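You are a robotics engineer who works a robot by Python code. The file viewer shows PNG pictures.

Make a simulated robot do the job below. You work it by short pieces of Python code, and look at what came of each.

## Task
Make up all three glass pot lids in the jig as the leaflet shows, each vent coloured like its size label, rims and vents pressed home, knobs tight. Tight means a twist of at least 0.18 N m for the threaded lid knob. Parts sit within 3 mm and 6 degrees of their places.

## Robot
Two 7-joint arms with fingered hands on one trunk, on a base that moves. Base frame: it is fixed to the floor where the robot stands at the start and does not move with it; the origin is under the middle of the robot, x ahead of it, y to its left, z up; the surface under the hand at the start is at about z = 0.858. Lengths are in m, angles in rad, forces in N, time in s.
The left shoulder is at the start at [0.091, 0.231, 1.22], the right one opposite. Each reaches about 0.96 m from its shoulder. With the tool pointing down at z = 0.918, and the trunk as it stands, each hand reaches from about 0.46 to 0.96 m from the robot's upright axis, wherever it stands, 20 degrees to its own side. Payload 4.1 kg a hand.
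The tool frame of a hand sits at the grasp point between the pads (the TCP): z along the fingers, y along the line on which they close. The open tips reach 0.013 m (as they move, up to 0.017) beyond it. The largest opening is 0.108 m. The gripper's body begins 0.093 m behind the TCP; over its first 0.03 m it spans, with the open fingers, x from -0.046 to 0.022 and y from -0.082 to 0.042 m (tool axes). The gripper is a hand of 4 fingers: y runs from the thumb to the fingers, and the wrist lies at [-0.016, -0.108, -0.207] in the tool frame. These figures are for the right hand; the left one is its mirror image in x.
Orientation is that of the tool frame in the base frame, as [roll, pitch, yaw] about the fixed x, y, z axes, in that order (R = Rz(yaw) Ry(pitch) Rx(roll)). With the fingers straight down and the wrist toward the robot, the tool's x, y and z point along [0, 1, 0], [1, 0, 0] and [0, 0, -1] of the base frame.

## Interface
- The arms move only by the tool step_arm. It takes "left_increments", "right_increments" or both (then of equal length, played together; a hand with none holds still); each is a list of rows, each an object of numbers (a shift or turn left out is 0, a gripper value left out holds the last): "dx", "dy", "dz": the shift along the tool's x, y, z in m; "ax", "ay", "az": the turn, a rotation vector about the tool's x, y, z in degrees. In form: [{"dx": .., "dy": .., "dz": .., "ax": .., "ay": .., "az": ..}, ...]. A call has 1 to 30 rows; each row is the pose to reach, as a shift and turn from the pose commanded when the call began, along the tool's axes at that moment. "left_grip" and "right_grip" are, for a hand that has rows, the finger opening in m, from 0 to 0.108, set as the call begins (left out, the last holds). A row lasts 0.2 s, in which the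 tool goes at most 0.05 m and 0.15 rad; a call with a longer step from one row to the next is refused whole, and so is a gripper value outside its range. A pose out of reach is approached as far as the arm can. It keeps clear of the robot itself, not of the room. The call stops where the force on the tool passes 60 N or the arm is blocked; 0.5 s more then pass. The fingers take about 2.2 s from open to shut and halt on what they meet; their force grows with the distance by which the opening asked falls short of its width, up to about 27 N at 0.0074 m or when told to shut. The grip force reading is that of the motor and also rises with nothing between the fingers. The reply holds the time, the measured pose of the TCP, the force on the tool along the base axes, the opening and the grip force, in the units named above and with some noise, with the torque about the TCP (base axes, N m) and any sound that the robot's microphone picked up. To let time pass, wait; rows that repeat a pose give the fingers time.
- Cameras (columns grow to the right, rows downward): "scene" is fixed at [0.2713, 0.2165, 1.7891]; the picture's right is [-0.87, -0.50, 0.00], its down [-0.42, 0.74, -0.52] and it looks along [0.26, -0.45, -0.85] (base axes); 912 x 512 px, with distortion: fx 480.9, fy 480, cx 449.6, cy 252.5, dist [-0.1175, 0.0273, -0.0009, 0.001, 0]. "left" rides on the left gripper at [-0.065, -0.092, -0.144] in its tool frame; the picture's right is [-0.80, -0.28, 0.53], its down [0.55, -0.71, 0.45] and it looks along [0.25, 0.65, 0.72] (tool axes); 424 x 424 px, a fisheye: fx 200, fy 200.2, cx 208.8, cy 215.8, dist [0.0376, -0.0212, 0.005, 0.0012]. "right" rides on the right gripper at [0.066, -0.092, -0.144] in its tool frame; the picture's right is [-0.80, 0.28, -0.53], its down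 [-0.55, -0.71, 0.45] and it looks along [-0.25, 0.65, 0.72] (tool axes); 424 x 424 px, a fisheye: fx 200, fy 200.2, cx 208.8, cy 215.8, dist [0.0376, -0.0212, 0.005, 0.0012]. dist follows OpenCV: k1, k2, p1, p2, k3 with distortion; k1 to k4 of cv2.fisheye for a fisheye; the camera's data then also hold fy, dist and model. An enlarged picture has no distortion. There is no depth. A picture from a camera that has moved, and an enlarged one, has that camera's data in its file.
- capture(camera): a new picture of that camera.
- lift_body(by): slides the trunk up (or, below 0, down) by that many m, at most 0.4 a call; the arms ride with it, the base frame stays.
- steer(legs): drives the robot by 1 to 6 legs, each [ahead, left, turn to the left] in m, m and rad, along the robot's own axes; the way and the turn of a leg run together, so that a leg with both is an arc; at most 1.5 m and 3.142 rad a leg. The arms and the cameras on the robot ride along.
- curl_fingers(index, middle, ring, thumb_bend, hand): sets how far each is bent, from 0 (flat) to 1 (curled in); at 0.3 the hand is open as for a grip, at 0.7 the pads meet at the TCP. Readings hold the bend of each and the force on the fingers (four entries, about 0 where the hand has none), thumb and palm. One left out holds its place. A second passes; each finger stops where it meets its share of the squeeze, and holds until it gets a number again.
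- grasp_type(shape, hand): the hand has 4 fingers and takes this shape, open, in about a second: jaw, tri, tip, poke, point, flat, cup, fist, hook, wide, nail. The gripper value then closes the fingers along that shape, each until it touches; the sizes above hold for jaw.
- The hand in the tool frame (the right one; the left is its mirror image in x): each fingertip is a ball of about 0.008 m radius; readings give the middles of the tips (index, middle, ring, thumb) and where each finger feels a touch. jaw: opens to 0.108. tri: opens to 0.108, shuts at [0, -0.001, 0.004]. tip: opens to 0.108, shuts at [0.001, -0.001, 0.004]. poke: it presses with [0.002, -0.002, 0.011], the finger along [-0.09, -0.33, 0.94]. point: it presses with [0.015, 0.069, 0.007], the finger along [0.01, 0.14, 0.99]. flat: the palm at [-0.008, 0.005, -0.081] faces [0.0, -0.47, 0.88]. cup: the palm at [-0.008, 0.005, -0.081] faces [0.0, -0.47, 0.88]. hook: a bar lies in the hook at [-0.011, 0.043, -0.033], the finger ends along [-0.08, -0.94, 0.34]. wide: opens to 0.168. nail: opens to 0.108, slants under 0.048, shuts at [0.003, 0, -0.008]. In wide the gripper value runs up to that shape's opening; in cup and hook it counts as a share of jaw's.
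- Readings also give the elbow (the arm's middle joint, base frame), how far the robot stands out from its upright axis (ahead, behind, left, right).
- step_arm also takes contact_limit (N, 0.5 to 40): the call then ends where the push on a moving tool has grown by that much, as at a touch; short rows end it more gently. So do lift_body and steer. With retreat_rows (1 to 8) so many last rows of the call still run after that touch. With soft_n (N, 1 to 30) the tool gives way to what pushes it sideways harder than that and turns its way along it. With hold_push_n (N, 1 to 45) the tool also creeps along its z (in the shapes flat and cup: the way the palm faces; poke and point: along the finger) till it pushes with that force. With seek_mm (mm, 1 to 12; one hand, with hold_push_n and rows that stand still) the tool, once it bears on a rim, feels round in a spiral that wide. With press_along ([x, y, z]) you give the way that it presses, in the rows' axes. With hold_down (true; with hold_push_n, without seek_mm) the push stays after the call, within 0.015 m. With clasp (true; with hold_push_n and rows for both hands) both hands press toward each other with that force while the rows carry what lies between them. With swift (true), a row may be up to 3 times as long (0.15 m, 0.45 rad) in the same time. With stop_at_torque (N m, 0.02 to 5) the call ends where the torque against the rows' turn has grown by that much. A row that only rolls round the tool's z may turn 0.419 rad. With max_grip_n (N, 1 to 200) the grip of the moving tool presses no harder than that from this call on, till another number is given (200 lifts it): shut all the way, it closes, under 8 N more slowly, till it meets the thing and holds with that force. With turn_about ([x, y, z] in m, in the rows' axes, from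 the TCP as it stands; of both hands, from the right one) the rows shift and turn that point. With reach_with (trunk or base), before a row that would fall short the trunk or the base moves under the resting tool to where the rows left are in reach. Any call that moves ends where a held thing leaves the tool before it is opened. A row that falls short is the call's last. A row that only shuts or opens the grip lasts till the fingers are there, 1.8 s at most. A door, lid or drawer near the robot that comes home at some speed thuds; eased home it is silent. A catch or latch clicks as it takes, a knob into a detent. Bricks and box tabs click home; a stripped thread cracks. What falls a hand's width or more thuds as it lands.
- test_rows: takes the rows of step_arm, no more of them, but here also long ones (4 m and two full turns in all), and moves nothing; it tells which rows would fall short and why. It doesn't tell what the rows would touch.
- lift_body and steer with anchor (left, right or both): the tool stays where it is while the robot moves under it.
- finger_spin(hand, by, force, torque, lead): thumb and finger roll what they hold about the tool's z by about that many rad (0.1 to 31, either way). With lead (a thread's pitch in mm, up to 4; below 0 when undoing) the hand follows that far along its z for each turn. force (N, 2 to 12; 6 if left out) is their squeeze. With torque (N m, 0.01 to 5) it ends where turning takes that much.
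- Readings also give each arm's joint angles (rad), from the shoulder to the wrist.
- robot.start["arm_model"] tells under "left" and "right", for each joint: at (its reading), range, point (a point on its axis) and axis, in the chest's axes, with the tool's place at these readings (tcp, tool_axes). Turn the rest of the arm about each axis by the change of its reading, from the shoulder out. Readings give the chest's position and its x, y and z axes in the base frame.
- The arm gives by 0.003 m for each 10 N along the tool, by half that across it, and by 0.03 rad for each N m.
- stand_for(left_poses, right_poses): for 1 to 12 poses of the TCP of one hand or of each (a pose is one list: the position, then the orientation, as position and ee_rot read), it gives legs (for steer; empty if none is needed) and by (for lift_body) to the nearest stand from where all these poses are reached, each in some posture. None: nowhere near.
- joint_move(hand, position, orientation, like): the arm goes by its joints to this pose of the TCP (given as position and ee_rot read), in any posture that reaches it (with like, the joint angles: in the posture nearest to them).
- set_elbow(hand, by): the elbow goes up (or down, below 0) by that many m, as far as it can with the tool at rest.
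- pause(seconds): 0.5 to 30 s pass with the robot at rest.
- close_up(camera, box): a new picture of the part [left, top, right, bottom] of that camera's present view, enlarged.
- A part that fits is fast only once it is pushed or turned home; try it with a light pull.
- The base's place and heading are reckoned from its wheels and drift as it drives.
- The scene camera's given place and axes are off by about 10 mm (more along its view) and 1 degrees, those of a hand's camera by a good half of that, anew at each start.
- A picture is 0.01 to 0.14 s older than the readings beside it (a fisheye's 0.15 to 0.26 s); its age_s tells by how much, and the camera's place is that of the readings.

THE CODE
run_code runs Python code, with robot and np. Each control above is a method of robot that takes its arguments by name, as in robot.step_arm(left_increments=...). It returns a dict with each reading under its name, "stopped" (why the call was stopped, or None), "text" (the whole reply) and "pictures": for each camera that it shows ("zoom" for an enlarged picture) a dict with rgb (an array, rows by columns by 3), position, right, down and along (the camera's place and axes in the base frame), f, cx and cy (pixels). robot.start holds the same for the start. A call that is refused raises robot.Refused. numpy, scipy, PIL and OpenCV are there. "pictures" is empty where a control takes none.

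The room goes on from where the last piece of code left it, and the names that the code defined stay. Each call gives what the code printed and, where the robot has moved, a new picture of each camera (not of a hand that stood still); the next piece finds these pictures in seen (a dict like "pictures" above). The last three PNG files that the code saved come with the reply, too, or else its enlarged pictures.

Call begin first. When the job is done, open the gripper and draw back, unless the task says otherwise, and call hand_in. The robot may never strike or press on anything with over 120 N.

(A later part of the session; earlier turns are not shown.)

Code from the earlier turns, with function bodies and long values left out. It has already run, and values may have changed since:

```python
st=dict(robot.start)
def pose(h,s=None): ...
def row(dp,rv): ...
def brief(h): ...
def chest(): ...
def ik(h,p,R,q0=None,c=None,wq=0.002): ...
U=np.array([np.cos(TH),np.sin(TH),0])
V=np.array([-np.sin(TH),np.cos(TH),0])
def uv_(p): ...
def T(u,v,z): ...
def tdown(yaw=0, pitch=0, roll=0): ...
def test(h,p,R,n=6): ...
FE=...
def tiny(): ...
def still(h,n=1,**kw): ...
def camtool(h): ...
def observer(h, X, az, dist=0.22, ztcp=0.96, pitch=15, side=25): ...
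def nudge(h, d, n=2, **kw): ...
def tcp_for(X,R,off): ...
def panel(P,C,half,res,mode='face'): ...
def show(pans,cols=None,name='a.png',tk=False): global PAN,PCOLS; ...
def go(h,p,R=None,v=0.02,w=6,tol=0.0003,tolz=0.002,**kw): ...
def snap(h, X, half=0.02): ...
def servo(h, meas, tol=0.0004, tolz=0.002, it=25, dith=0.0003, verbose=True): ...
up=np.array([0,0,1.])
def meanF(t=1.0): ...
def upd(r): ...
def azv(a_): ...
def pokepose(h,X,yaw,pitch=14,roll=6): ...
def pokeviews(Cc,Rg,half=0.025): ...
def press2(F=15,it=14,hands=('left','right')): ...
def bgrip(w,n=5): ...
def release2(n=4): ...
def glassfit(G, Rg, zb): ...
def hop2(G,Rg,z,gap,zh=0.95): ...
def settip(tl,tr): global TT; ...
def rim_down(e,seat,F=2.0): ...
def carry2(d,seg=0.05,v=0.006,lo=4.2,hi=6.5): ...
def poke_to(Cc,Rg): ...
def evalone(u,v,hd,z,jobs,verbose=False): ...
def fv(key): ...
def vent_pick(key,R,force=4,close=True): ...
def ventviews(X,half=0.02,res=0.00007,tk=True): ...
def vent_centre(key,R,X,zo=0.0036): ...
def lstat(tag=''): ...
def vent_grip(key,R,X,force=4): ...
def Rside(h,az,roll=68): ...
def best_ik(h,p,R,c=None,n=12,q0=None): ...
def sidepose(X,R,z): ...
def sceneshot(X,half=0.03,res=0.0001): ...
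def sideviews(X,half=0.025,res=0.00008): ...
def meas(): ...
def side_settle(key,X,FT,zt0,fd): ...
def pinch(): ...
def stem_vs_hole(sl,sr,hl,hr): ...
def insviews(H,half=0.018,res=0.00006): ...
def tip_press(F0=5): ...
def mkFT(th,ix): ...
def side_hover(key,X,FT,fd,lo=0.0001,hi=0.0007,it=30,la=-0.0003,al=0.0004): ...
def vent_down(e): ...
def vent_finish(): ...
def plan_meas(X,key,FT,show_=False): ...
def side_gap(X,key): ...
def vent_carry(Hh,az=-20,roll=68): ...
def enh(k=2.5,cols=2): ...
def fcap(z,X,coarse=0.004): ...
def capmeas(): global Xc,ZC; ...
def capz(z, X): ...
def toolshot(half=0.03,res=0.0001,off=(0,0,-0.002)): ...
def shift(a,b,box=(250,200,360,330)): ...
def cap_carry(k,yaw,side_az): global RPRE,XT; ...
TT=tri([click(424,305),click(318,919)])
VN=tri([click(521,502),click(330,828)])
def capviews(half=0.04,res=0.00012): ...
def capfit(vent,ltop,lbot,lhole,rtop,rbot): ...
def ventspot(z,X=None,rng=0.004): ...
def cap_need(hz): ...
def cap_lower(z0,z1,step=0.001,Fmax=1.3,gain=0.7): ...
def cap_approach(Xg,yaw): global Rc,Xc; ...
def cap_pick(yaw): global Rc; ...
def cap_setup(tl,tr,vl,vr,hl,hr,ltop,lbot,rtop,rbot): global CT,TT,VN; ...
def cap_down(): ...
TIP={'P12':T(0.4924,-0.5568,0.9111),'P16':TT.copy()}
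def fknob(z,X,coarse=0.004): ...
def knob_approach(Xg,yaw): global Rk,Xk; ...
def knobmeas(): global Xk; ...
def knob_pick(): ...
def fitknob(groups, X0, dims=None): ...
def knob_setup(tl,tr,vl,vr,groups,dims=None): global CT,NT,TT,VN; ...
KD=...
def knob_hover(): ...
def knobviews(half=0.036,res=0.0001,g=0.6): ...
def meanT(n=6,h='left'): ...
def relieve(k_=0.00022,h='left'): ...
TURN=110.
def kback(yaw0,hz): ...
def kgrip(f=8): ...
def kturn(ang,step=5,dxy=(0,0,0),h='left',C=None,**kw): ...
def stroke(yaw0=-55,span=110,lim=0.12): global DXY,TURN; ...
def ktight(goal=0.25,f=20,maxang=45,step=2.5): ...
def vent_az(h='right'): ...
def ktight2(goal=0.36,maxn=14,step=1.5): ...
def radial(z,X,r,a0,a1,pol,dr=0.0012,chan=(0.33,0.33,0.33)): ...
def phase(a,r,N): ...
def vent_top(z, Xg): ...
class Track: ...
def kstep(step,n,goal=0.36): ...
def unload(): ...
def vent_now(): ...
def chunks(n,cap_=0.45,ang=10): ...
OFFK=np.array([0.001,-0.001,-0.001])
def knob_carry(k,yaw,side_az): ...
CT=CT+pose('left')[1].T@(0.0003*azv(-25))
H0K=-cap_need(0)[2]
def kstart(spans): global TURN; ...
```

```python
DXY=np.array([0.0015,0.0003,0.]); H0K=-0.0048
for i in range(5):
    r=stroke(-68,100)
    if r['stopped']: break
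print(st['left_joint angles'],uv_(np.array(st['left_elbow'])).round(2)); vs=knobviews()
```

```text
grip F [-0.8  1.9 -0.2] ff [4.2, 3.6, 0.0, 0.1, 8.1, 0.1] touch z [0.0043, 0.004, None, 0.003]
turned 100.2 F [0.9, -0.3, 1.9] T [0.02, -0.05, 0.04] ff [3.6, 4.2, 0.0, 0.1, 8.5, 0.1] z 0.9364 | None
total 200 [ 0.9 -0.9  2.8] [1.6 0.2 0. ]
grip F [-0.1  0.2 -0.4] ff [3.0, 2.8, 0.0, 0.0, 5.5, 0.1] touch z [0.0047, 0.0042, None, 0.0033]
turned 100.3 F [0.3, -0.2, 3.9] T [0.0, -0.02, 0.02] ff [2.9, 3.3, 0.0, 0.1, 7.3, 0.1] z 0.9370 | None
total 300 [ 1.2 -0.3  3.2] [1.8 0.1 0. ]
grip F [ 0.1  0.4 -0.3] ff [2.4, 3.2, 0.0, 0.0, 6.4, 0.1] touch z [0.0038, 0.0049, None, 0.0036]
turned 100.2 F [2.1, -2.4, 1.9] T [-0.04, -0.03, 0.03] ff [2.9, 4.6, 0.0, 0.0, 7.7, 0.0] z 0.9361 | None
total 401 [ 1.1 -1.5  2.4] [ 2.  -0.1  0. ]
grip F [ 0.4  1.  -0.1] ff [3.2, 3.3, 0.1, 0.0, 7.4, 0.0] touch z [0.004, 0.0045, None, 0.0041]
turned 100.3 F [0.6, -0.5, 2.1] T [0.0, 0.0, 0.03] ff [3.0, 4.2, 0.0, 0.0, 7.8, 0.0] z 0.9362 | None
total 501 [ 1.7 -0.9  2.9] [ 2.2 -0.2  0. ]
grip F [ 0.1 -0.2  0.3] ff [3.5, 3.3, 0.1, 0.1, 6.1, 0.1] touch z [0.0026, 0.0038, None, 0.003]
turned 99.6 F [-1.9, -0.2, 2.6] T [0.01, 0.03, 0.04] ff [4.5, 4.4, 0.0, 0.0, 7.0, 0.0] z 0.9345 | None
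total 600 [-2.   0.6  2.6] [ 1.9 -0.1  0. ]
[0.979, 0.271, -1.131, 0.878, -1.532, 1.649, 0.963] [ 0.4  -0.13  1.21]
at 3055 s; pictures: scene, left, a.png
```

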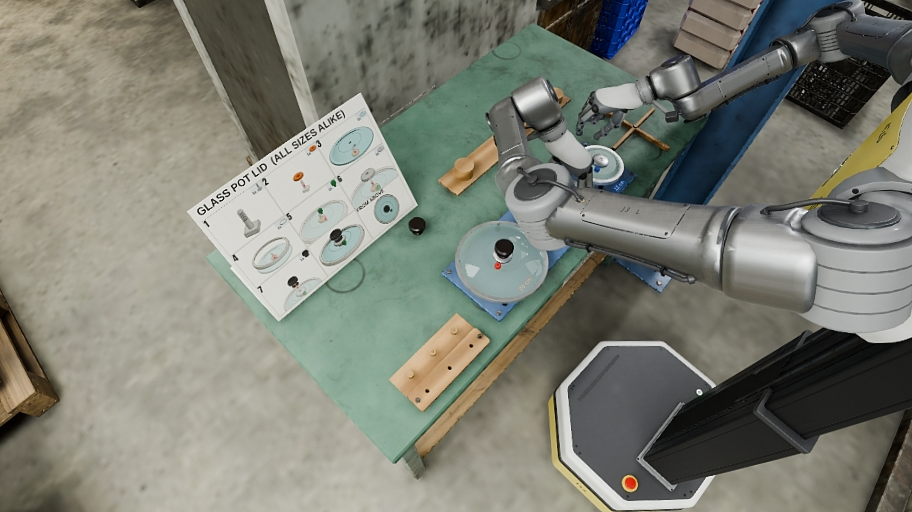

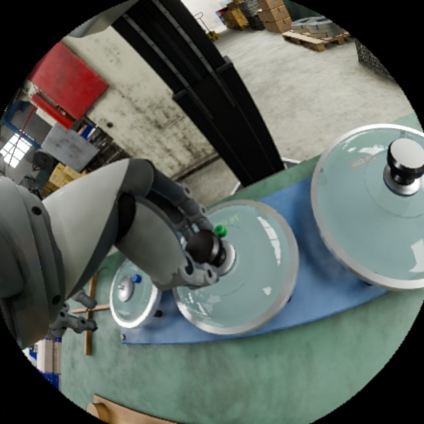

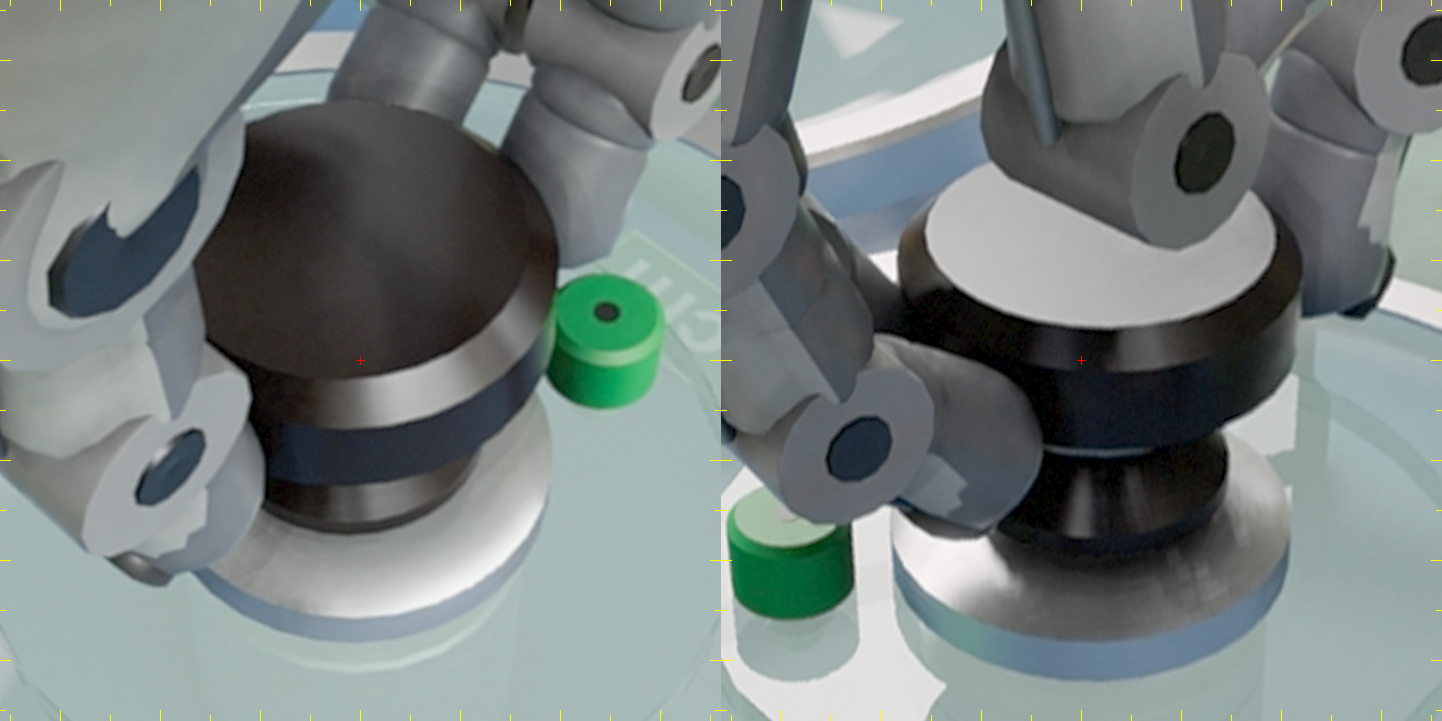

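```python
for i in range(7):
    r=stroke(-68,100,0.11)
    if r['stopped']: break
print(st['left_joint angles'],uv_(np.array(st['left_elbow'])).round(2)); vs=knobviews()
```

```text
grip F [0.  0.2 0. ] ff [2.6, 3.3, 0.1, 0.0, 5.6, 0.0] touch z [0.004, 0.0047, None, 0.0031]
turned 100.3 F [-0.3, -1.1, 1.8] T [-0.04, -0.03, 0.04] ff [2.4, 3.6, 0.0, 0.0, 6.0, 0.0] z 0.9356 | None
total 701 [ 0.8 -1.2  2.7] [ 2.1 -0.3  0. ]
grip F [-0.2  0.4 -0.4] ff [2.0, 3.3, 0.0, 0.1, 6.3, 0.0] touch z [0.0042, 0.004, None, 0.0027]
turned 99.9 F [2.3, -1.0, 2.1] T [-0.01, -0.06, 0.04] ff [2.7, 4.2, 0.0, 0.0, 8.1, 0.0] z 0.9361 | None
total 801 [ 1.8 -1.   2.1] [ 2.3 -0.5  0. ]
grip F [ 0.1 -0.8  0.2] ff [2.5, 3.8, 0.0, 0.0, 5.6, 0.1] touch z [0.0038, 0.0047, None, 0.0025]
turned 100.1 F [-0.1, -0.6, 2.5] T [0.0, 0.03, 0.01] ff [3.5, 4.9, 0.1, 0.1, 6.7, 0.0] z 0.9354 | None
total 901 [-0.8  0.2  2.8] [ 2.2 -0.4  0. ]
grip F [ 0.5 -0.4  0.8] ff [2.4, 3.8, 0.0, 0.1, 5.7, 0.0] touch z [0.004, 0.0044, None, 0.0035]
turned 99.8 F [0.5, -0.8, 1.4] T [0.0, -0.03, 0.04] ff [2.7, 3.7, 0.0, 0.0, 6.5, 0.0] z 0.9337 | None
total 1001 [0.7 0.1 1.9] [ 2.3 -0.4  0. ]
grip F [-0.1  0.1 -0.2] ff [2.4, 3.4, 0.0, 0.0, 5.4, 0.0] touch z [0.0039, 0.0034, None, 0.0028]
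turned 99.9 F [-0.1, 0.0, 4.0] T [0.02, -0.03, 0.01] ff [2.5, 4.3, 0.0, 0.0, 8.0, 0.1] z 0.9340 | None
total 1100 [ 0.8 -0.3  2.8] [ 2.4 -0.5  0. ]
grip F [-0.4  0.7  0.3] ff [2.3, 3.1, 0.1, 0.0, 5.8, 0.0] touch z [0.0032, 0.0041, None, 0.0029]
turned 100.3 F [2.2, 0.0, 2.7] T [0.01, -0.04, 0.02] ff [2.7, 3.9, 0.0, 0.0, 8.2, 0.1] z 0.9345 | None
total 1201 [ 2.2 -0.4  2.2] [ 2.8 -0.5  0. ]
grip F [ 0.  -0.3 -0.3] ff [2.0, 2.3, 0.0, 0.0, 4.5, 0.1] touch z [0.004, 0.0035, None, 0.0032]
turned 100.4 F [-0.3, 1.9, 2.6] T [0.0, 0.0, 0.06] ff [4.0, 4.2, 0.1, 0.0, 6.5, 0.0] z 0.9328 | None
total 1301 [-1.1  1.6  2.5] [ 2.6 -0.3  0. ]
[0.976, 0.271, -1.119, 0.894, -1.559, 1.655, 0.977] [ 0.4  -0.12  1.21]
at 3168 s; pictures: scene, a.png
```

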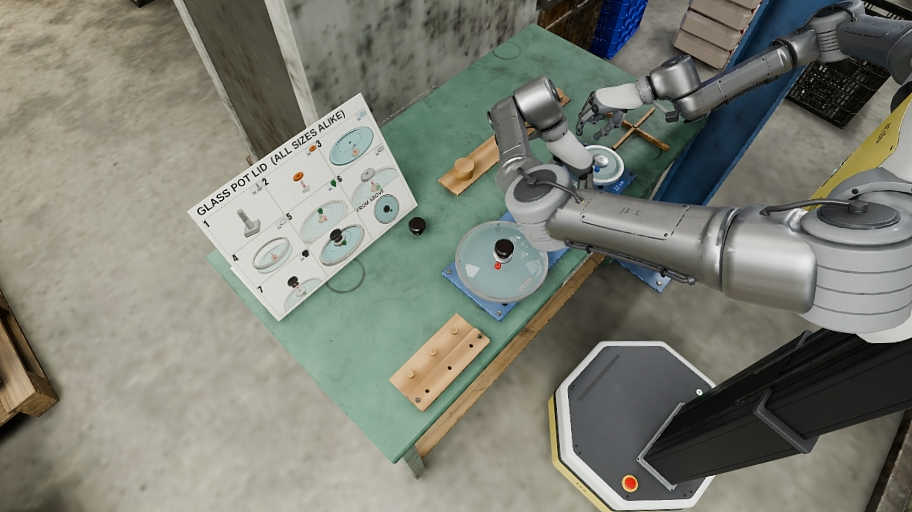

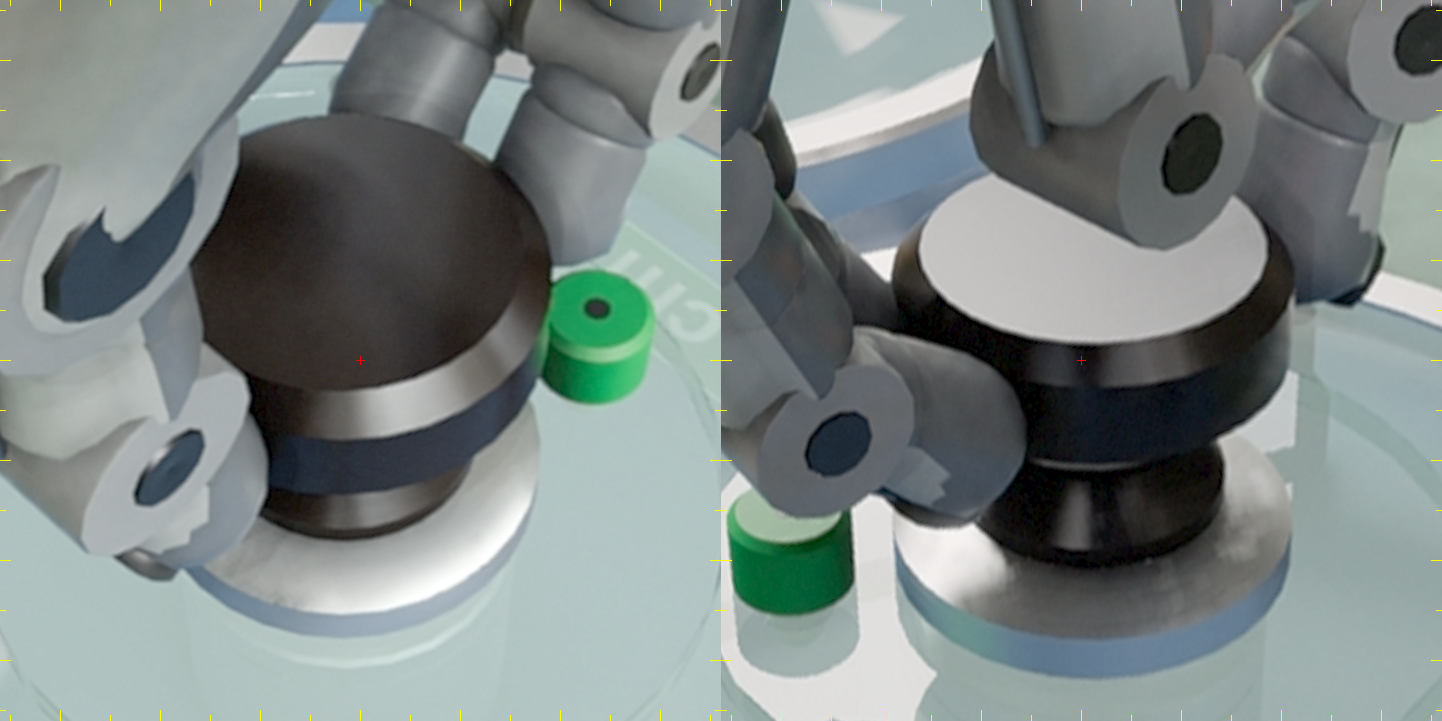

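```python
r=stroke(-68,85,0.11)
def hardgrip(yaw0):
    global CT
    v=vent_now(); print('vent',np.round(v[1:],1))
    kback(yaw0,-0.0085)
    still('left',4,grip=0.0,max_grip_n=27); upd(robot.pause(seconds=3)); relieve(0.00015); still('left',3,hold_push_n=3)
    t=np.array([t for t in st['left_touch'] if t is not None]); print(st['left_finger forces'],t.tolist())
    if len(t)==3:
        A=np.c_[2*t[:,:2],np.ones(3)]; c=np.linalg.solve(A,(t[:,:2]**2).sum(1))[:2]; print('centre by touch',c,'CT',CT)
    unload()
hardgrip(-68); print(np.round(vent_now()[1:],1)); chunks(7,0.36); tiny()
```

```text
grip F [ 0.3 -0.2 -0. ] ff [3.3, 3.7, 0.0, 0.0, 6.3, 0.0] touch z [0.0042, 0.0041, None, 0.0027]
turned 84.9 F [-1.0, 0.6, 1.0] T [0.02, 0.02, 0.07] ff [4.3, 4.0, 0.1, 0.0, 7.2, 0.1] z 0.9352 | None
total 1386 [-0.6  0.7  1. ] [ 2.5 -0.2  0. ]
vent [162.2  29.9  33.6]
[14.0, 14.5, 0.1, 0.0, 26.0, 0.0] [[-0.0065, 0.0173, 0.0055], [0.0073, 0.0173, 0.0041], [0.0012, -0.021, 0.0028]]
centre by touch [ 0.0004 -0.0012] CT [ 0.0004 -0.0031  0.0261]
unloaded [ 0.04  -0.007  0.003] [0.7 1.  3.8]
[166.4  31.5  42.4]
turned 9.6 F [-0.8, 2.4, 2.7] T [0.03, 0.01, 0.07] ff [13.7, 13.4, 0.0, 0.0, 26.9, 0.1] z 0.9341 | None
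   t0 -0.01 held 0.040 [-0.7  1.8  2.9] vent [165.2  31.   37.1]
turned 9.8 F [0.9, 1.3, 3.1] T [-0.04, -0.01, 0.17] ff [12.9, 14.2, 0.0, 0.1, 26.1, 0.1] z 0.9333 | None
   t0 0.04 held 0.050 [1.4 1.3 3.1] vent [165.2  30.8  38.9]
turned 9.7 F [2.4, 0.8, 4.8] T [-0.02, 0.01, 0.07] ff [13.0, 15.3, 0.1, 0.0, 25.9, 0.1] z 0.9333 | None
   t0 0.09 held 0.110 [2.3 0.5 4.9] vent [162.6  31.8  33.2]
turned 10.4 F [2.1, 1.5, 1.3] T [-0.01, 0.01, 0.12] ff [13.7, 14.7, 0.1, 0.1, 26.6, 0.0] z 0.9334 | None
   t0 0.07 held 0.073 [2.3 1.4 0.6] vent [162.2  31.4  33.4]
turned 9.6 F [0.8, -0.7, 2.3] T [-0.01, 0.0, 0.08] ff [13.3, 14.1, 0.0, 0.1, 24.7, 0.1] z 0.9334 | None
   t0 -0.01 held 0.103 [ 0.9 -1.1  3.2] vent [159.9  31.1  30.4]
turned 10.0 F [2.1, 1.4, 3.6] T [0.01, 0.02, 0.17] ff [12.1, 13.6, 0.1, 0.1, 26.3, 0.0] z 0.9334 | None
   t0 0.12 held 0.133 [1.7 2.  3. ] vent [160.3  30.7  30.6]
turned 9.8 F [1.7, -1.5, 4.7] T [-0.04, -0.02, 0.11] ff [14.9, 15.8, 0.1, 0.0, 26.0, 0.1] z 0.9328 | None
   t0 0.05 held 0.160 [ 1.  -0.5  4.8] vent [156.2  29.8  28.2]
at 3244 s; pictures: scene, left, t.png
```

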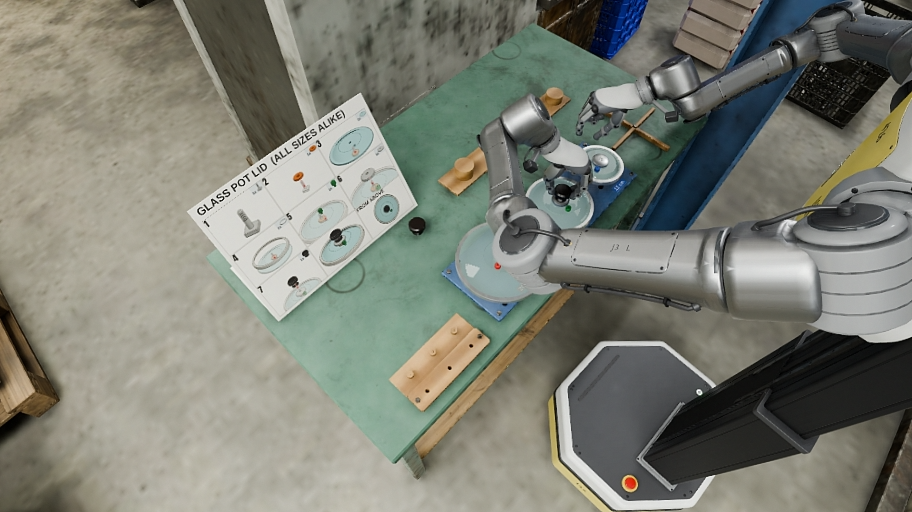

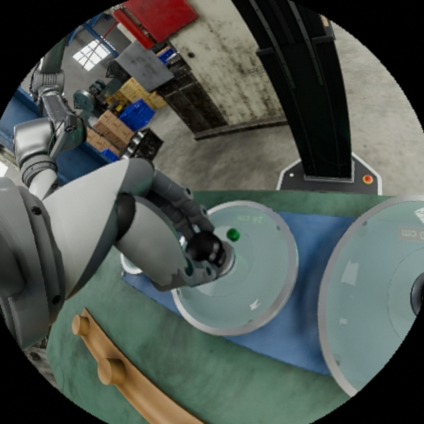

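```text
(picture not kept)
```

```python
chunks(3,0.42); tiny()
```

```text
turned 9.6 F [3.3, -1.4, 0.2] T [-0.03, 0.0, 0.15] ff [11.6, 14.0, 0.0, 0.0, 26.2, 0.1] z 0.9330 | None
   t0 0.12 held 0.107 [ 3.  -0.9  0.9] vent [150.8  30.2  32.7]
turned 9.7 F [1.2, -3.0, -0.3] T [-0.05, 0.01, 0.15] ff [13.1, 15.3, 0.1, 0.0, 25.5, 0.0] z 0.9332 | None
   t0 0.07 held 0.117 [ 1.3 -3.6  0.2] vent [146.3  30.1  35.4]
turned 9.7 F [-0.9, -2.8, -0.7] T [-0.03, 0.0, 0.17] ff [13.4, 15.9, 0.0, 0.1, 24.1, 0.1] z 0.9333 | None
   t0 0.09 held 0.153 [-1.4 -3.1  0. ] vent [143.1  29.6  41.9]
at 3264 s; pictures: scene, left, t.png
```

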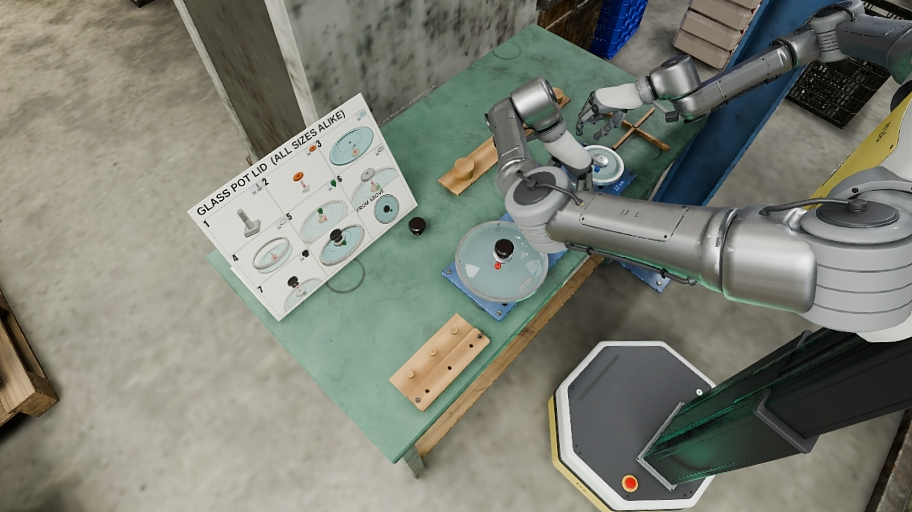

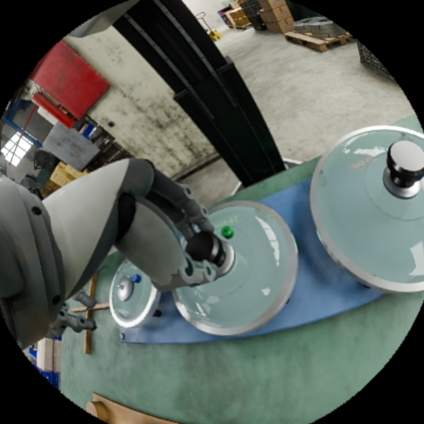

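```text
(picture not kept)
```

```python
def regrip_hard(yaw0,zt):
    global Xk
    relieve(0.00015); unload(); still('left',1,grip=0.050)
    p,R=pose('left'); yaw=np.degrees(np.arctan2(R[:,1]@V,R[:,1]@U)); yaw=yaw-360 if yaw>90 else yaw
    ax=R.T@np.array([0,0,-1.]); ang=yaw-yaw0; n=int(np.ceil(abs(ang)/7)); c=CT-ax*(CT@ax)
    r=upd(robot.step_arm(left_increments=[row([0,0,0],ax*ang*(i+1)/n) for i in range(n)],turn_about=[float(x) for x in c])); assert not r['stopped']
    go('left',pose('left')[0],tdown(yaw0,0.5),tol=0)
    Xk=np.r_[TT[:2],TT[2]-0.0086+0.0265]
    def m():
        global Xk
        z=snap('left',Xk,0.035); Y,r1,q1=fknob(z,Xk,0.002); n=tcp_for(Y,z['R'],OFFK)-z['tcp']; n[2]=zt-z['tcp'][2]
        assert np.linalg.norm(Y-Xk)<0.003; return n
    servo('left',m,tol=0.0006,tolz=0.0008,it=6)
    print('vent',np.round(vent_now()[1:],1))
    still('left',4,grip=0.0,max_grip_n=27); upd(robot.pause(seconds=3)); relieve(0.00015); still('left',3,hold_push_n=3); print(st['left_finger forces'],st['left_touch']); unload()
regrip_hard(-68,0.9338); chunks(9,0.42); tiny()
```

```text
unloaded [0.    0.023 0.043] [-0.3 -0.8 -0.2]
servo 6 [[-1.6, 1.0, 0.2], [-2.1, 0.4, -0.5]] ... [[1.1, 0.5, 0.3], [0.6, 0.5, 0.2]]
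vent [146.4  32.1  39.4]
[13.5, 12.1, 0.0, 0.1, 24.4, 0.0] [[-0.0076, 0.0178, 0.0033], [0.0086, 0.0189, 0.0034], None, [0.0032, -0.0203, 0.0034]]
unloaded [ 0.017  0.    -0.013] [-1.9  0.7  2.4]
turned 9.7 F [-0.7, -2.1, 4.7] T [-0.06, 0.0, 0.14] ff [13.3, 15.0, 0.0, 0.0, 24.8, 0.0] z 0.9324 | None
   t0 0.00 held 0.127 [-0.8 -1.5  4.4] vent [138.7  32.1  37.7]
turned 9.5 F [0.1, -0.2, 4.4] T [-0.08, 0.0, 0.22] ff [12.3, 14.7, 0.0, 0.1, 24.3, 0.0] z 0.9321 | None
   t0 0.08 held 0.250 [-0.4 -0.7  4.9] vent [134.3  32.2  39.5]
turned 9.7 F [2.2, 1.5, 3.0] T [0.0, 0.02, 0.25] ff [11.0, 13.1, 0.0, 0.1, 24.8, 0.0] z 0.9320 | None
   t0 0.23 held 0.167 [1.4 2.1 2.6] vent [130.4  31.5  35.8]
turned 9.7 F [-0.7, 1.4, 0.4] T [-0.04, 0.04, 0.26] ff [10.5, 14.0, 0.1, 0.0, 24.4, 0.1] z 0.9332 | None
   t0 0.08 held 0.237 [-0.9  1.4  0.1] vent [123.8  30.8  32.4]
turned 10.2 F [-0.5, 0.2, 2.8] T [0.01, -0.03, 0.3] ff [11.0, 14.5, 0.1, 0.0, 25.1, 0.0] z 0.9335 | None
   t0 0.21 held 0.210 [-1.   1.2  2.9] vent [115.3  30.7  31.5]
turned 9.7 F [0.9, 2.5, 0.9] T [0.03, -0.02, 0.35] ff [10.1, 13.9, 0.0, 0.0, 25.3, 0.0] z 0.9334 | None
   t0 0.12 held 0.250 [1.5 2.3 0.9] vent [109.4  31.1  31.1]
turned 9.2 F [1.1, 1.6, 0.9] T [0.0, 0.03, 0.37] ff [9.9, 15.5, 0.1, 0.1, 25.9, 0.1] z 0.9331 | None
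   t0 0.15 held 0.330 [0.6 2.7 0.2] vent [102.3  32.4  32.5]
turned 6.4 F [0.2, 1.8, 0.2] T [-0.01, 0.05, 0.32] ff [7.6, 15.5, 0.0, 0.1, 24.7, 0.0] z 0.9331 | stopped in row 8 (left hand): the torque grew by the amount asked; the commanded pose is now the measured one
   t0 0.21 held 0.270 [-0.   2.5  0.2] vent [97.  31.3 39. ]
at 3351 s; pictures: scene, left, t.png
```

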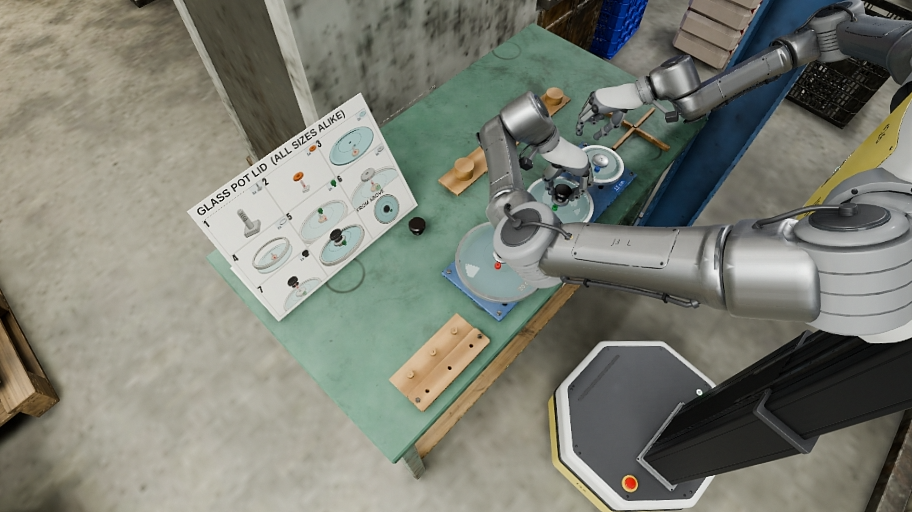

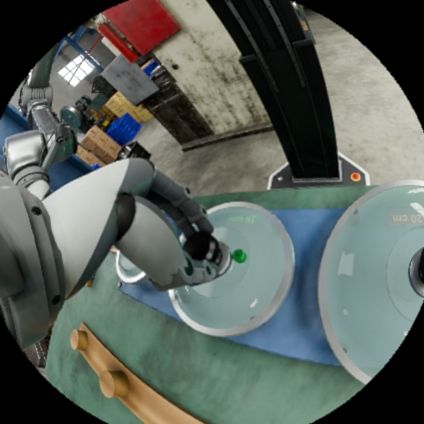

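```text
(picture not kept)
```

```python
SAVE={'P16':dict(TT=TT.copy(),VN=VN.copy(),CT=CT.copy(),DXY=DXY.copy(),zt=0.9338)}
SAVE['P20']=dict(TT=T(0.4936,-0.1772,0.9202),VN=T(0.4625,-0.1732,0.9134),CT=np.array([0.0013,-0.003,0.0262]),DXY=np.array([0.0017,0.0008,0]),zt=0.9372)
relieve(0.00015); unload(); still('left',2,grip=0.056); nudge('left',[0,0,0.05],6)
go('left',T(0.60,-0.15,0.99),tdown(-50,0.5),tol=0,v=0.02,w=5)
cc,C=chest()
for dz in (0,-0.06,-0.1,-0.14):
    q=np.array([0.72,0.1,-0.81,1.18,-2.22,1.01,2.59])
    for yaw in (-75,-110,-140,-160,-175):
        q,e,pts=ik('left',TIP['P12']+0.018*up,tdown(yaw,0.5),q,(cc+dz*up,C)); print(dz,yaw,q.round(2),round(e,4),uv_(pts[3]).round(2))
X=FE['P16']+0.005*up; show([panel(snap('right',X,0.1),X,0.1,0.0003)])
```

```text
unloaded [0.02  0.01  0.037] [-0.9  2.5 -0. ]
0 -75 [ 0.7   0.11 -0.81  1.24 -2.31  1.01  2.72] 0.0 [ 0.32 -0.15  1.13]
0 -110 [ 0.8   0.01 -0.73  0.9  -1.97  1.22  1.89] 0.0 [ 0.34 -0.2   1.15]
0 -140 [ 0.99 -0.13 -0.7   0.48 -1.88  1.46  1.28] 0.0 [ 0.36 -0.26  1.21]
0 -160 [ 1.15 -0.3   0.26  0.12 -2.86  1.6   0.81] 0.0053 [ 0.37 -0.31  1.26]
0 -175 [ 1.17 -0.32  0.15  0.12 -2.86  1.68  0.63] 0.0196 [ 0.37 -0.33  1.27]
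-0.06 -75 [ 0.76  0.13 -0.78  1.36 -2.3   1.13  2.81] 0.0 [ 0.34 -0.15  1.09]
-0.06 -110 [ 0.84  0.05 -0.72  1.05 -1.96  1.31  2.02] 0.0 [ 0.36 -0.19  1.11]
-0.06 -140 [ 1.   -0.06 -0.72  0.7  -1.85  1.54  1.44] 0.0 [ 0.38 -0.24  1.15]
-0.06 -160 [ 1.15 -0.17 -0.73  0.38 -1.85  1.68  1.03] 0.0 [ 0.38 -0.29  1.2 ]
-0.06 -175 [ 1.31 -0.3  -0.54  0.03 -2.08  1.73  0.66] 0.0037 [ 0.37 -0.35  1.25]
-0.1 -75 [ 0.8   0.15 -0.76  1.43 -2.29  1.21  2.87] 0.0 [ 0.36 -0.15  1.06]
-0.1 -110 [ 0.88  0.07 -0.7   1.12 -1.95  1.37  2.1 ] 0.0 [ 0.37 -0.18  1.08]
-0.1 -140 [ 1.03 -0.03 -0.71  0.79 -1.82  1.6   1.53] 0.0 [ 0.39 -0.23  1.12]
-0.1 -160 [ 1.16 -0.12 -0.74  0.52 -1.81  1.74  1.14] 0.0 [ 0.39 -0.28  1.16]
-0.1 -175 [ 1.28 -0.22 -0.77  0.27 -1.84  1.82  0.81] 0.0 [ 0.38 -0.32  1.2 ]
-0.14 -75 [ 0.85  0.16 -0.73  1.48 -2.27  1.28  2.92] 0.0 [ 0.37 -0.15  1.04]
-0.14 -110 [ 0.93  0.08 -0.68  1.18 -1.93  1.42  2.16] 0.0 [ 0.38 -0.18  1.06]
-0.14 -140 [ 1.06 -0.01 -0.69  0.86 -1.79  1.64  1.6 ] 0.0 [ 0.39 -0.23  1.09]
-0.14 -160 [ 1.18 -0.09 -0.73  0.62 -1.77  1.79  1.22] 0.0 [ 0.4  -0.27  1.13]
-0.14 -175 [ 1.29 -0.17 -0.77  0.42 -1.8   1.88  0.92] 0.0 [ 0.39 -0.31  1.16]
at 3369 s; pictures: scene, left, a.png
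```

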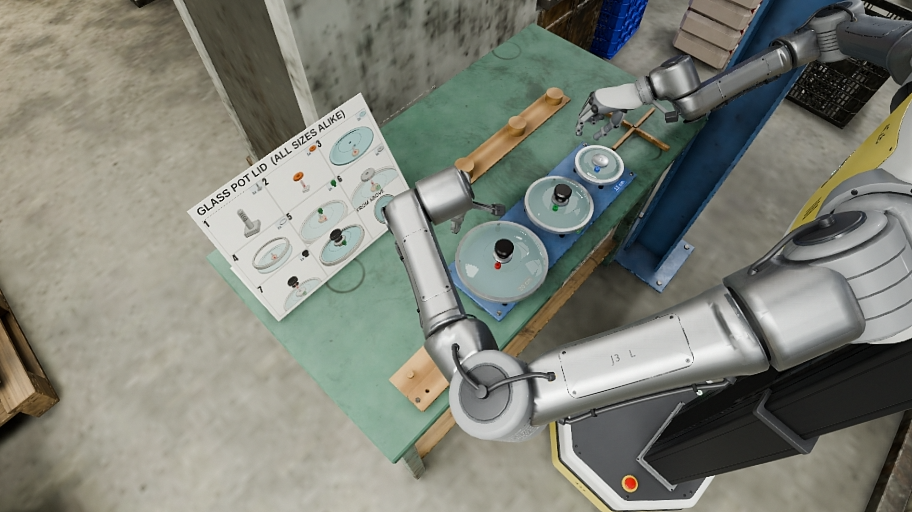

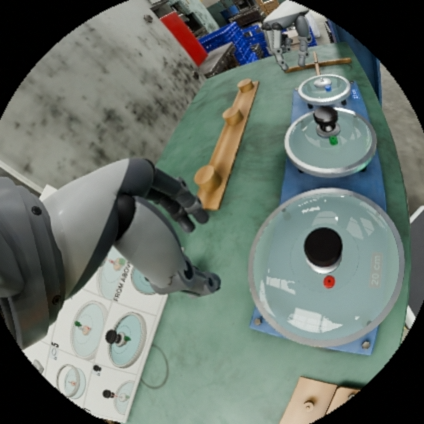

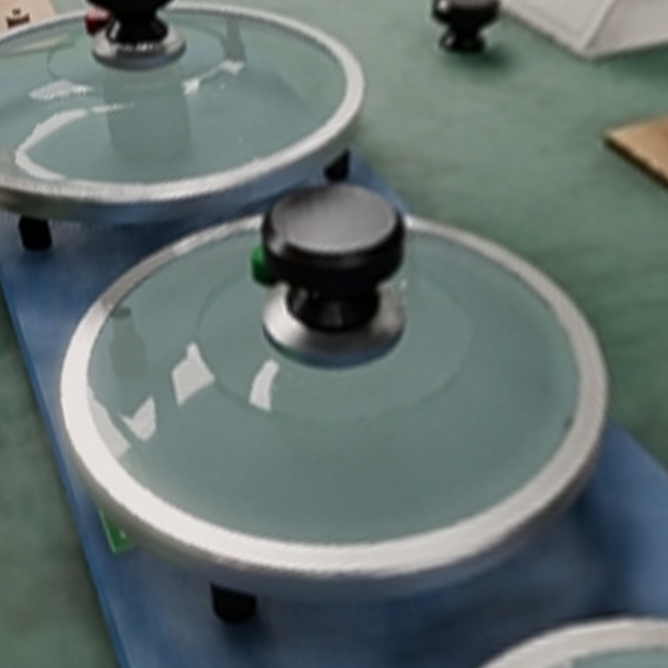

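```python
for az,dist in ((65,0.22),(70,0.2),(60,0.2),(112,0.2),(135,0.2)):
    p,R=observer('right',FE['P12'],az,dist,0.96)
    q,e,pts=ik('right',p,R,None,(cc-0.06*up,C)); print(az,uv_(p).round(3),'cam',uv_(p+R@camtool('right')[0]).round(2),q.round(2),round(e,4),[uv_(x).round(2).tolist() for x in pts[2:]])
print(st['right_joint angles'],uv_(np.array(st['right_elbow'])))
```

```text
65 [ 0.542 -0.722  0.96 ] cam [ 0.4  -0.76  1.08] [ 0.71  1.37 -1.42  1.81  0.18  0.05  1.04] 0.0 [[0.07, -0.71, 1.35], [0.17, -0.96, 1.3], [0.25, -0.94, 1.23], [0.43, -0.84, 1.13], [0.46, -0.81, 1.1]]
70 [ 0.563 -0.699  0.96 ] cam [ 0.43 -0.74  1.08] [ 0.86  1.31 -1.56  1.73  0.15  0.12  1.08] 0.0 [[0.09, -0.71, 1.35], [0.2, -0.95, 1.31], [0.28, -0.93, 1.23], [0.46, -0.82, 1.13], [0.49, -0.79, 1.1]]
60 [ 0.537 -0.709  0.96 ] cam [ 0.39 -0.73  1.08] [ 0.6   1.35 -1.28  1.89  0.18 -0.11  1.05] 0.0 [[0.07, -0.71, 1.34], [0.15, -0.96, 1.28], [0.23, -0.93, 1.21], [0.42, -0.81, 1.13], [0.45, -0.79, 1.1]]
112 [ 0.641 -0.615  0.96 ] cam [ 0.57 -0.74  1.08] [ 1.17  0.85 -1.81  0.93 -0.13  1.03  1.11] 0.0001 [[0.14, -0.67, 1.35], [0.35, -0.82, 1.28], [0.44, -0.84, 1.22], [0.65, -0.77, 1.13], [0.65, -0.73, 1.1]]
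135 [ 0.652 -0.553  0.96 ] cam [ 0.63 -0.7   1.08] [ 1.24  0.47 -2.15  0.37  0.07  1.53  0.89] 0.0004 [[0.16, -0.63, 1.34], [0.4, -0.7, 1.24], [0.5, -0.72, 1.21], [0.72, -0.7, 1.13], [0.71, -0.66, 1.1]]
[0.618, 1.014, -1.314, 1.881, 0.084, -0.374, 1.014] [ 0.2118 -0.9049  1.2468]
at 3369 s; pictures: none, as the robot has not moved
```

```python
upd(robot.lift_body(by=-0.06,anchor='both')); print(st['chest position'],uv_(pose('left')[0]),uv_(pose('right')[0]),st['stopped'])
p,R=observer('right',FE['P12'],60,0.2,0.96); p0,R0=pose('right')
go('right',0.5*(p+p0),tol=0,v=0.015); print(uv_(np.array(st['right_elbow'])))
assert uv_(np.array(st['right_elbow']))[1]>-0.96
go('right',p,R,tol=0,v=0.015,contact_limit=8); print(uv_(np.array(st['right_elbow'])),st['right_joint angles'])
still('left',1,grip=0.058,max_grip_n=8)
test('left',T(0.70,-0.122,0.877),tdown(-55,0.5))
knob_approach(T(0.699,-0.122,0.878),-55)
```

```text
[-0.1006, -0.3467, 1.3518] [ 0.6001 -0.1478  0.9884] [ 0.5434 -0.5548  0.9598] None
[ 0.1878 -0.9471  1.2656]
[ 0.1511 -0.9667  1.2839] [0.588, 1.354, -1.26, 1.911, 0.241, -0.127, 0.984]
[ 0.7   -0.122  0.877] every row is in reach | q [ 0.48  0.74 -0.54  1.18 -1.92  0.5   2.73] 0.0 elb [0.27 0.09 1.11]
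[ 0.7001 -0.1216  0.878 ] 0.02 0.36666666666666664 [0.422, 0.688, -0.319, 1.314, -2.089, 0.684, 2.777] [[-0.0104, 0.0369, 0.0046], [0.0102, 0.0371, 0.0042], [0.0279, -0.0079, -0.0599], [0.0036, -0.0371, 0.0029]]
at 3382 s; pictures: scene, right, left, a.png
```

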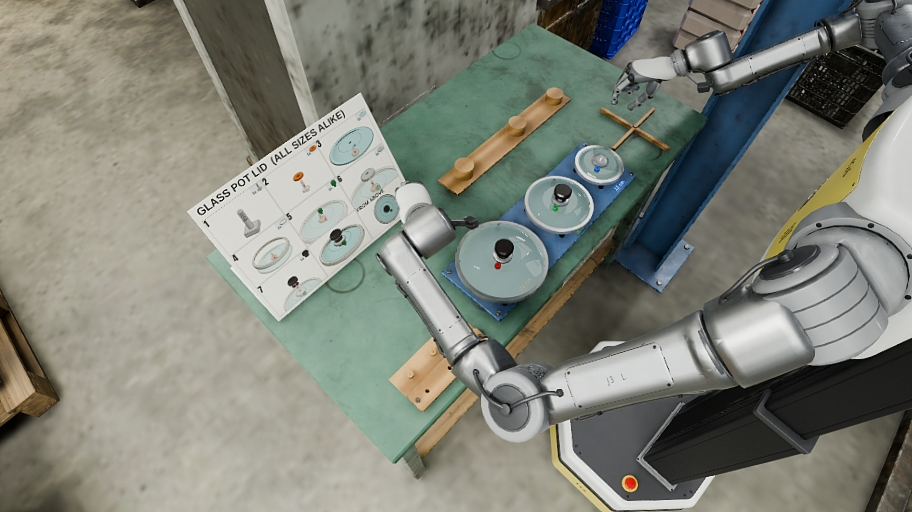

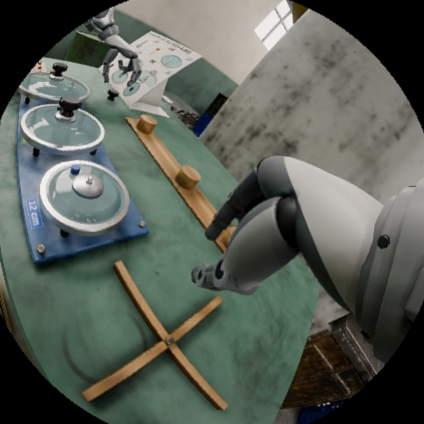

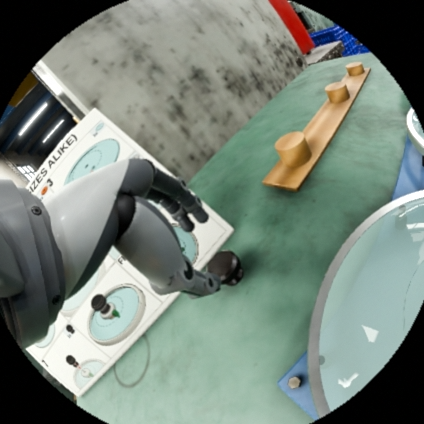

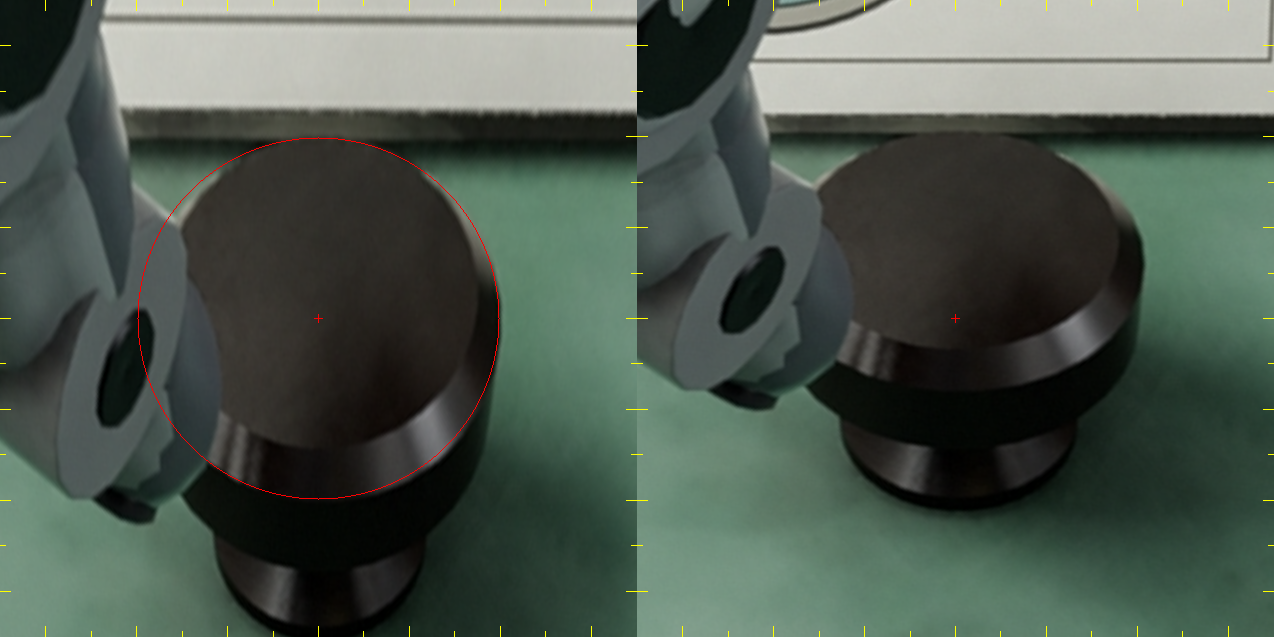

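```python
p,R=pose('left'); print(uv_(p),np.degrees(np.arctan2(R[:,1]@V,R[:,1]@U)),uv_(R[:,2]),uv_(tcp_for(Xk,Rk,OFFK))); brief('left'); print(uv_(p+R@camtool('left')[0]))
```

```text
[ 0.6976 -0.123   0.9158] -27.32828025014392 [ 0.238  -0.1195 -0.9639] [ 0.7007 -0.123   0.8773]
left p [ 0.6535 -0.2734  0.9158] rot [164.6  -0.2  50. ] F [-0.5, 0.2, 0.4] T [0.01, 0.01, -0.01] w 0.0579 gf 0.0 ff [0.0, 0.0, 0.1, 0.1, 0.0, 0.1] | stop: None
[ 0.5387 -0.1204  1.0301]
at 3382 s; pictures: none, as the robot has not moved
```

```python
print(R0.round(3))
R0=np.array([[0,1,0],[1,0,0],[0,0,-1.]]); R=tdown(-55,0.5); print(np.degrees(np.arctan2(R[:,1]@V,R[:,1]@U)),uv_(R[:,2]))
test('left',T(0.70,-0.122,0.877),R)
```

```text
[[-0.459  0.858  0.23 ]
 [ 0.888  0.444  0.116]
 [-0.003  0.258 -0.966]]
-55.00000000000001 [ 0.005  -0.0071 -1.    ]
[ 0.7   -0.122  0.877] every row is in reach | q [ 0.64  0.58 -0.34  0.86 -1.84  1.05  2.06] 0.0 elb [0.32 0.04 1.12]
at 3382 s; pictures: scene
```

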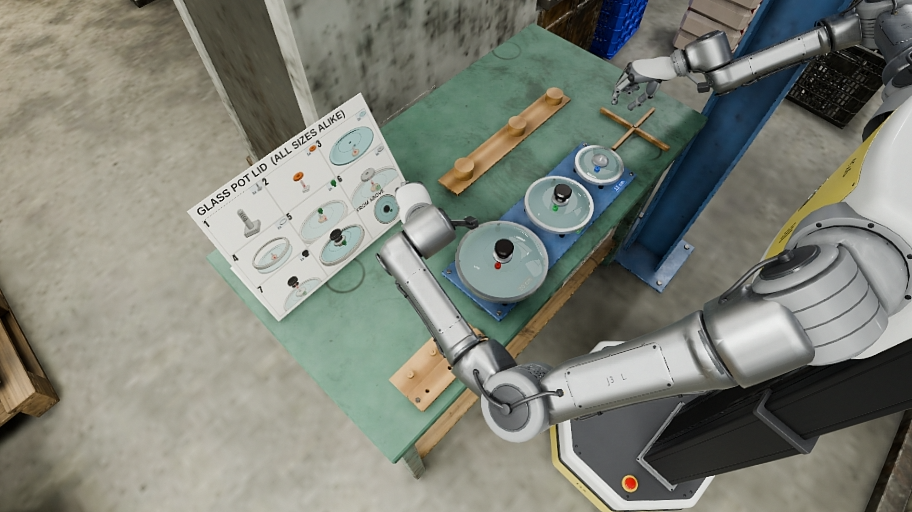

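```python
knob_approach(T(0.700,-0.122,0.878),-55); p,R=pose('left'); print(np.degrees(np.arctan2(R[:,1]@V,R[:,1]@U)),uv_(R[:,2]))
```

```text
[ 0.7003 -0.1211  0.878 ] 0.02 0.325 [0.658, 0.684, -0.45, 0.99, -1.759, 1.051, 2.19] [[-0.0104, 0.0369, 0.0046], [0.0102, 0.0371, 0.0042], [0.0279, -0.0079, -0.0599], [0.0036, -0.0371, 0.0029]]
-54.66688534059931 [-0.     -0.0069 -1.    ]
at 3387 s; pictures: scene, left, a.png
```

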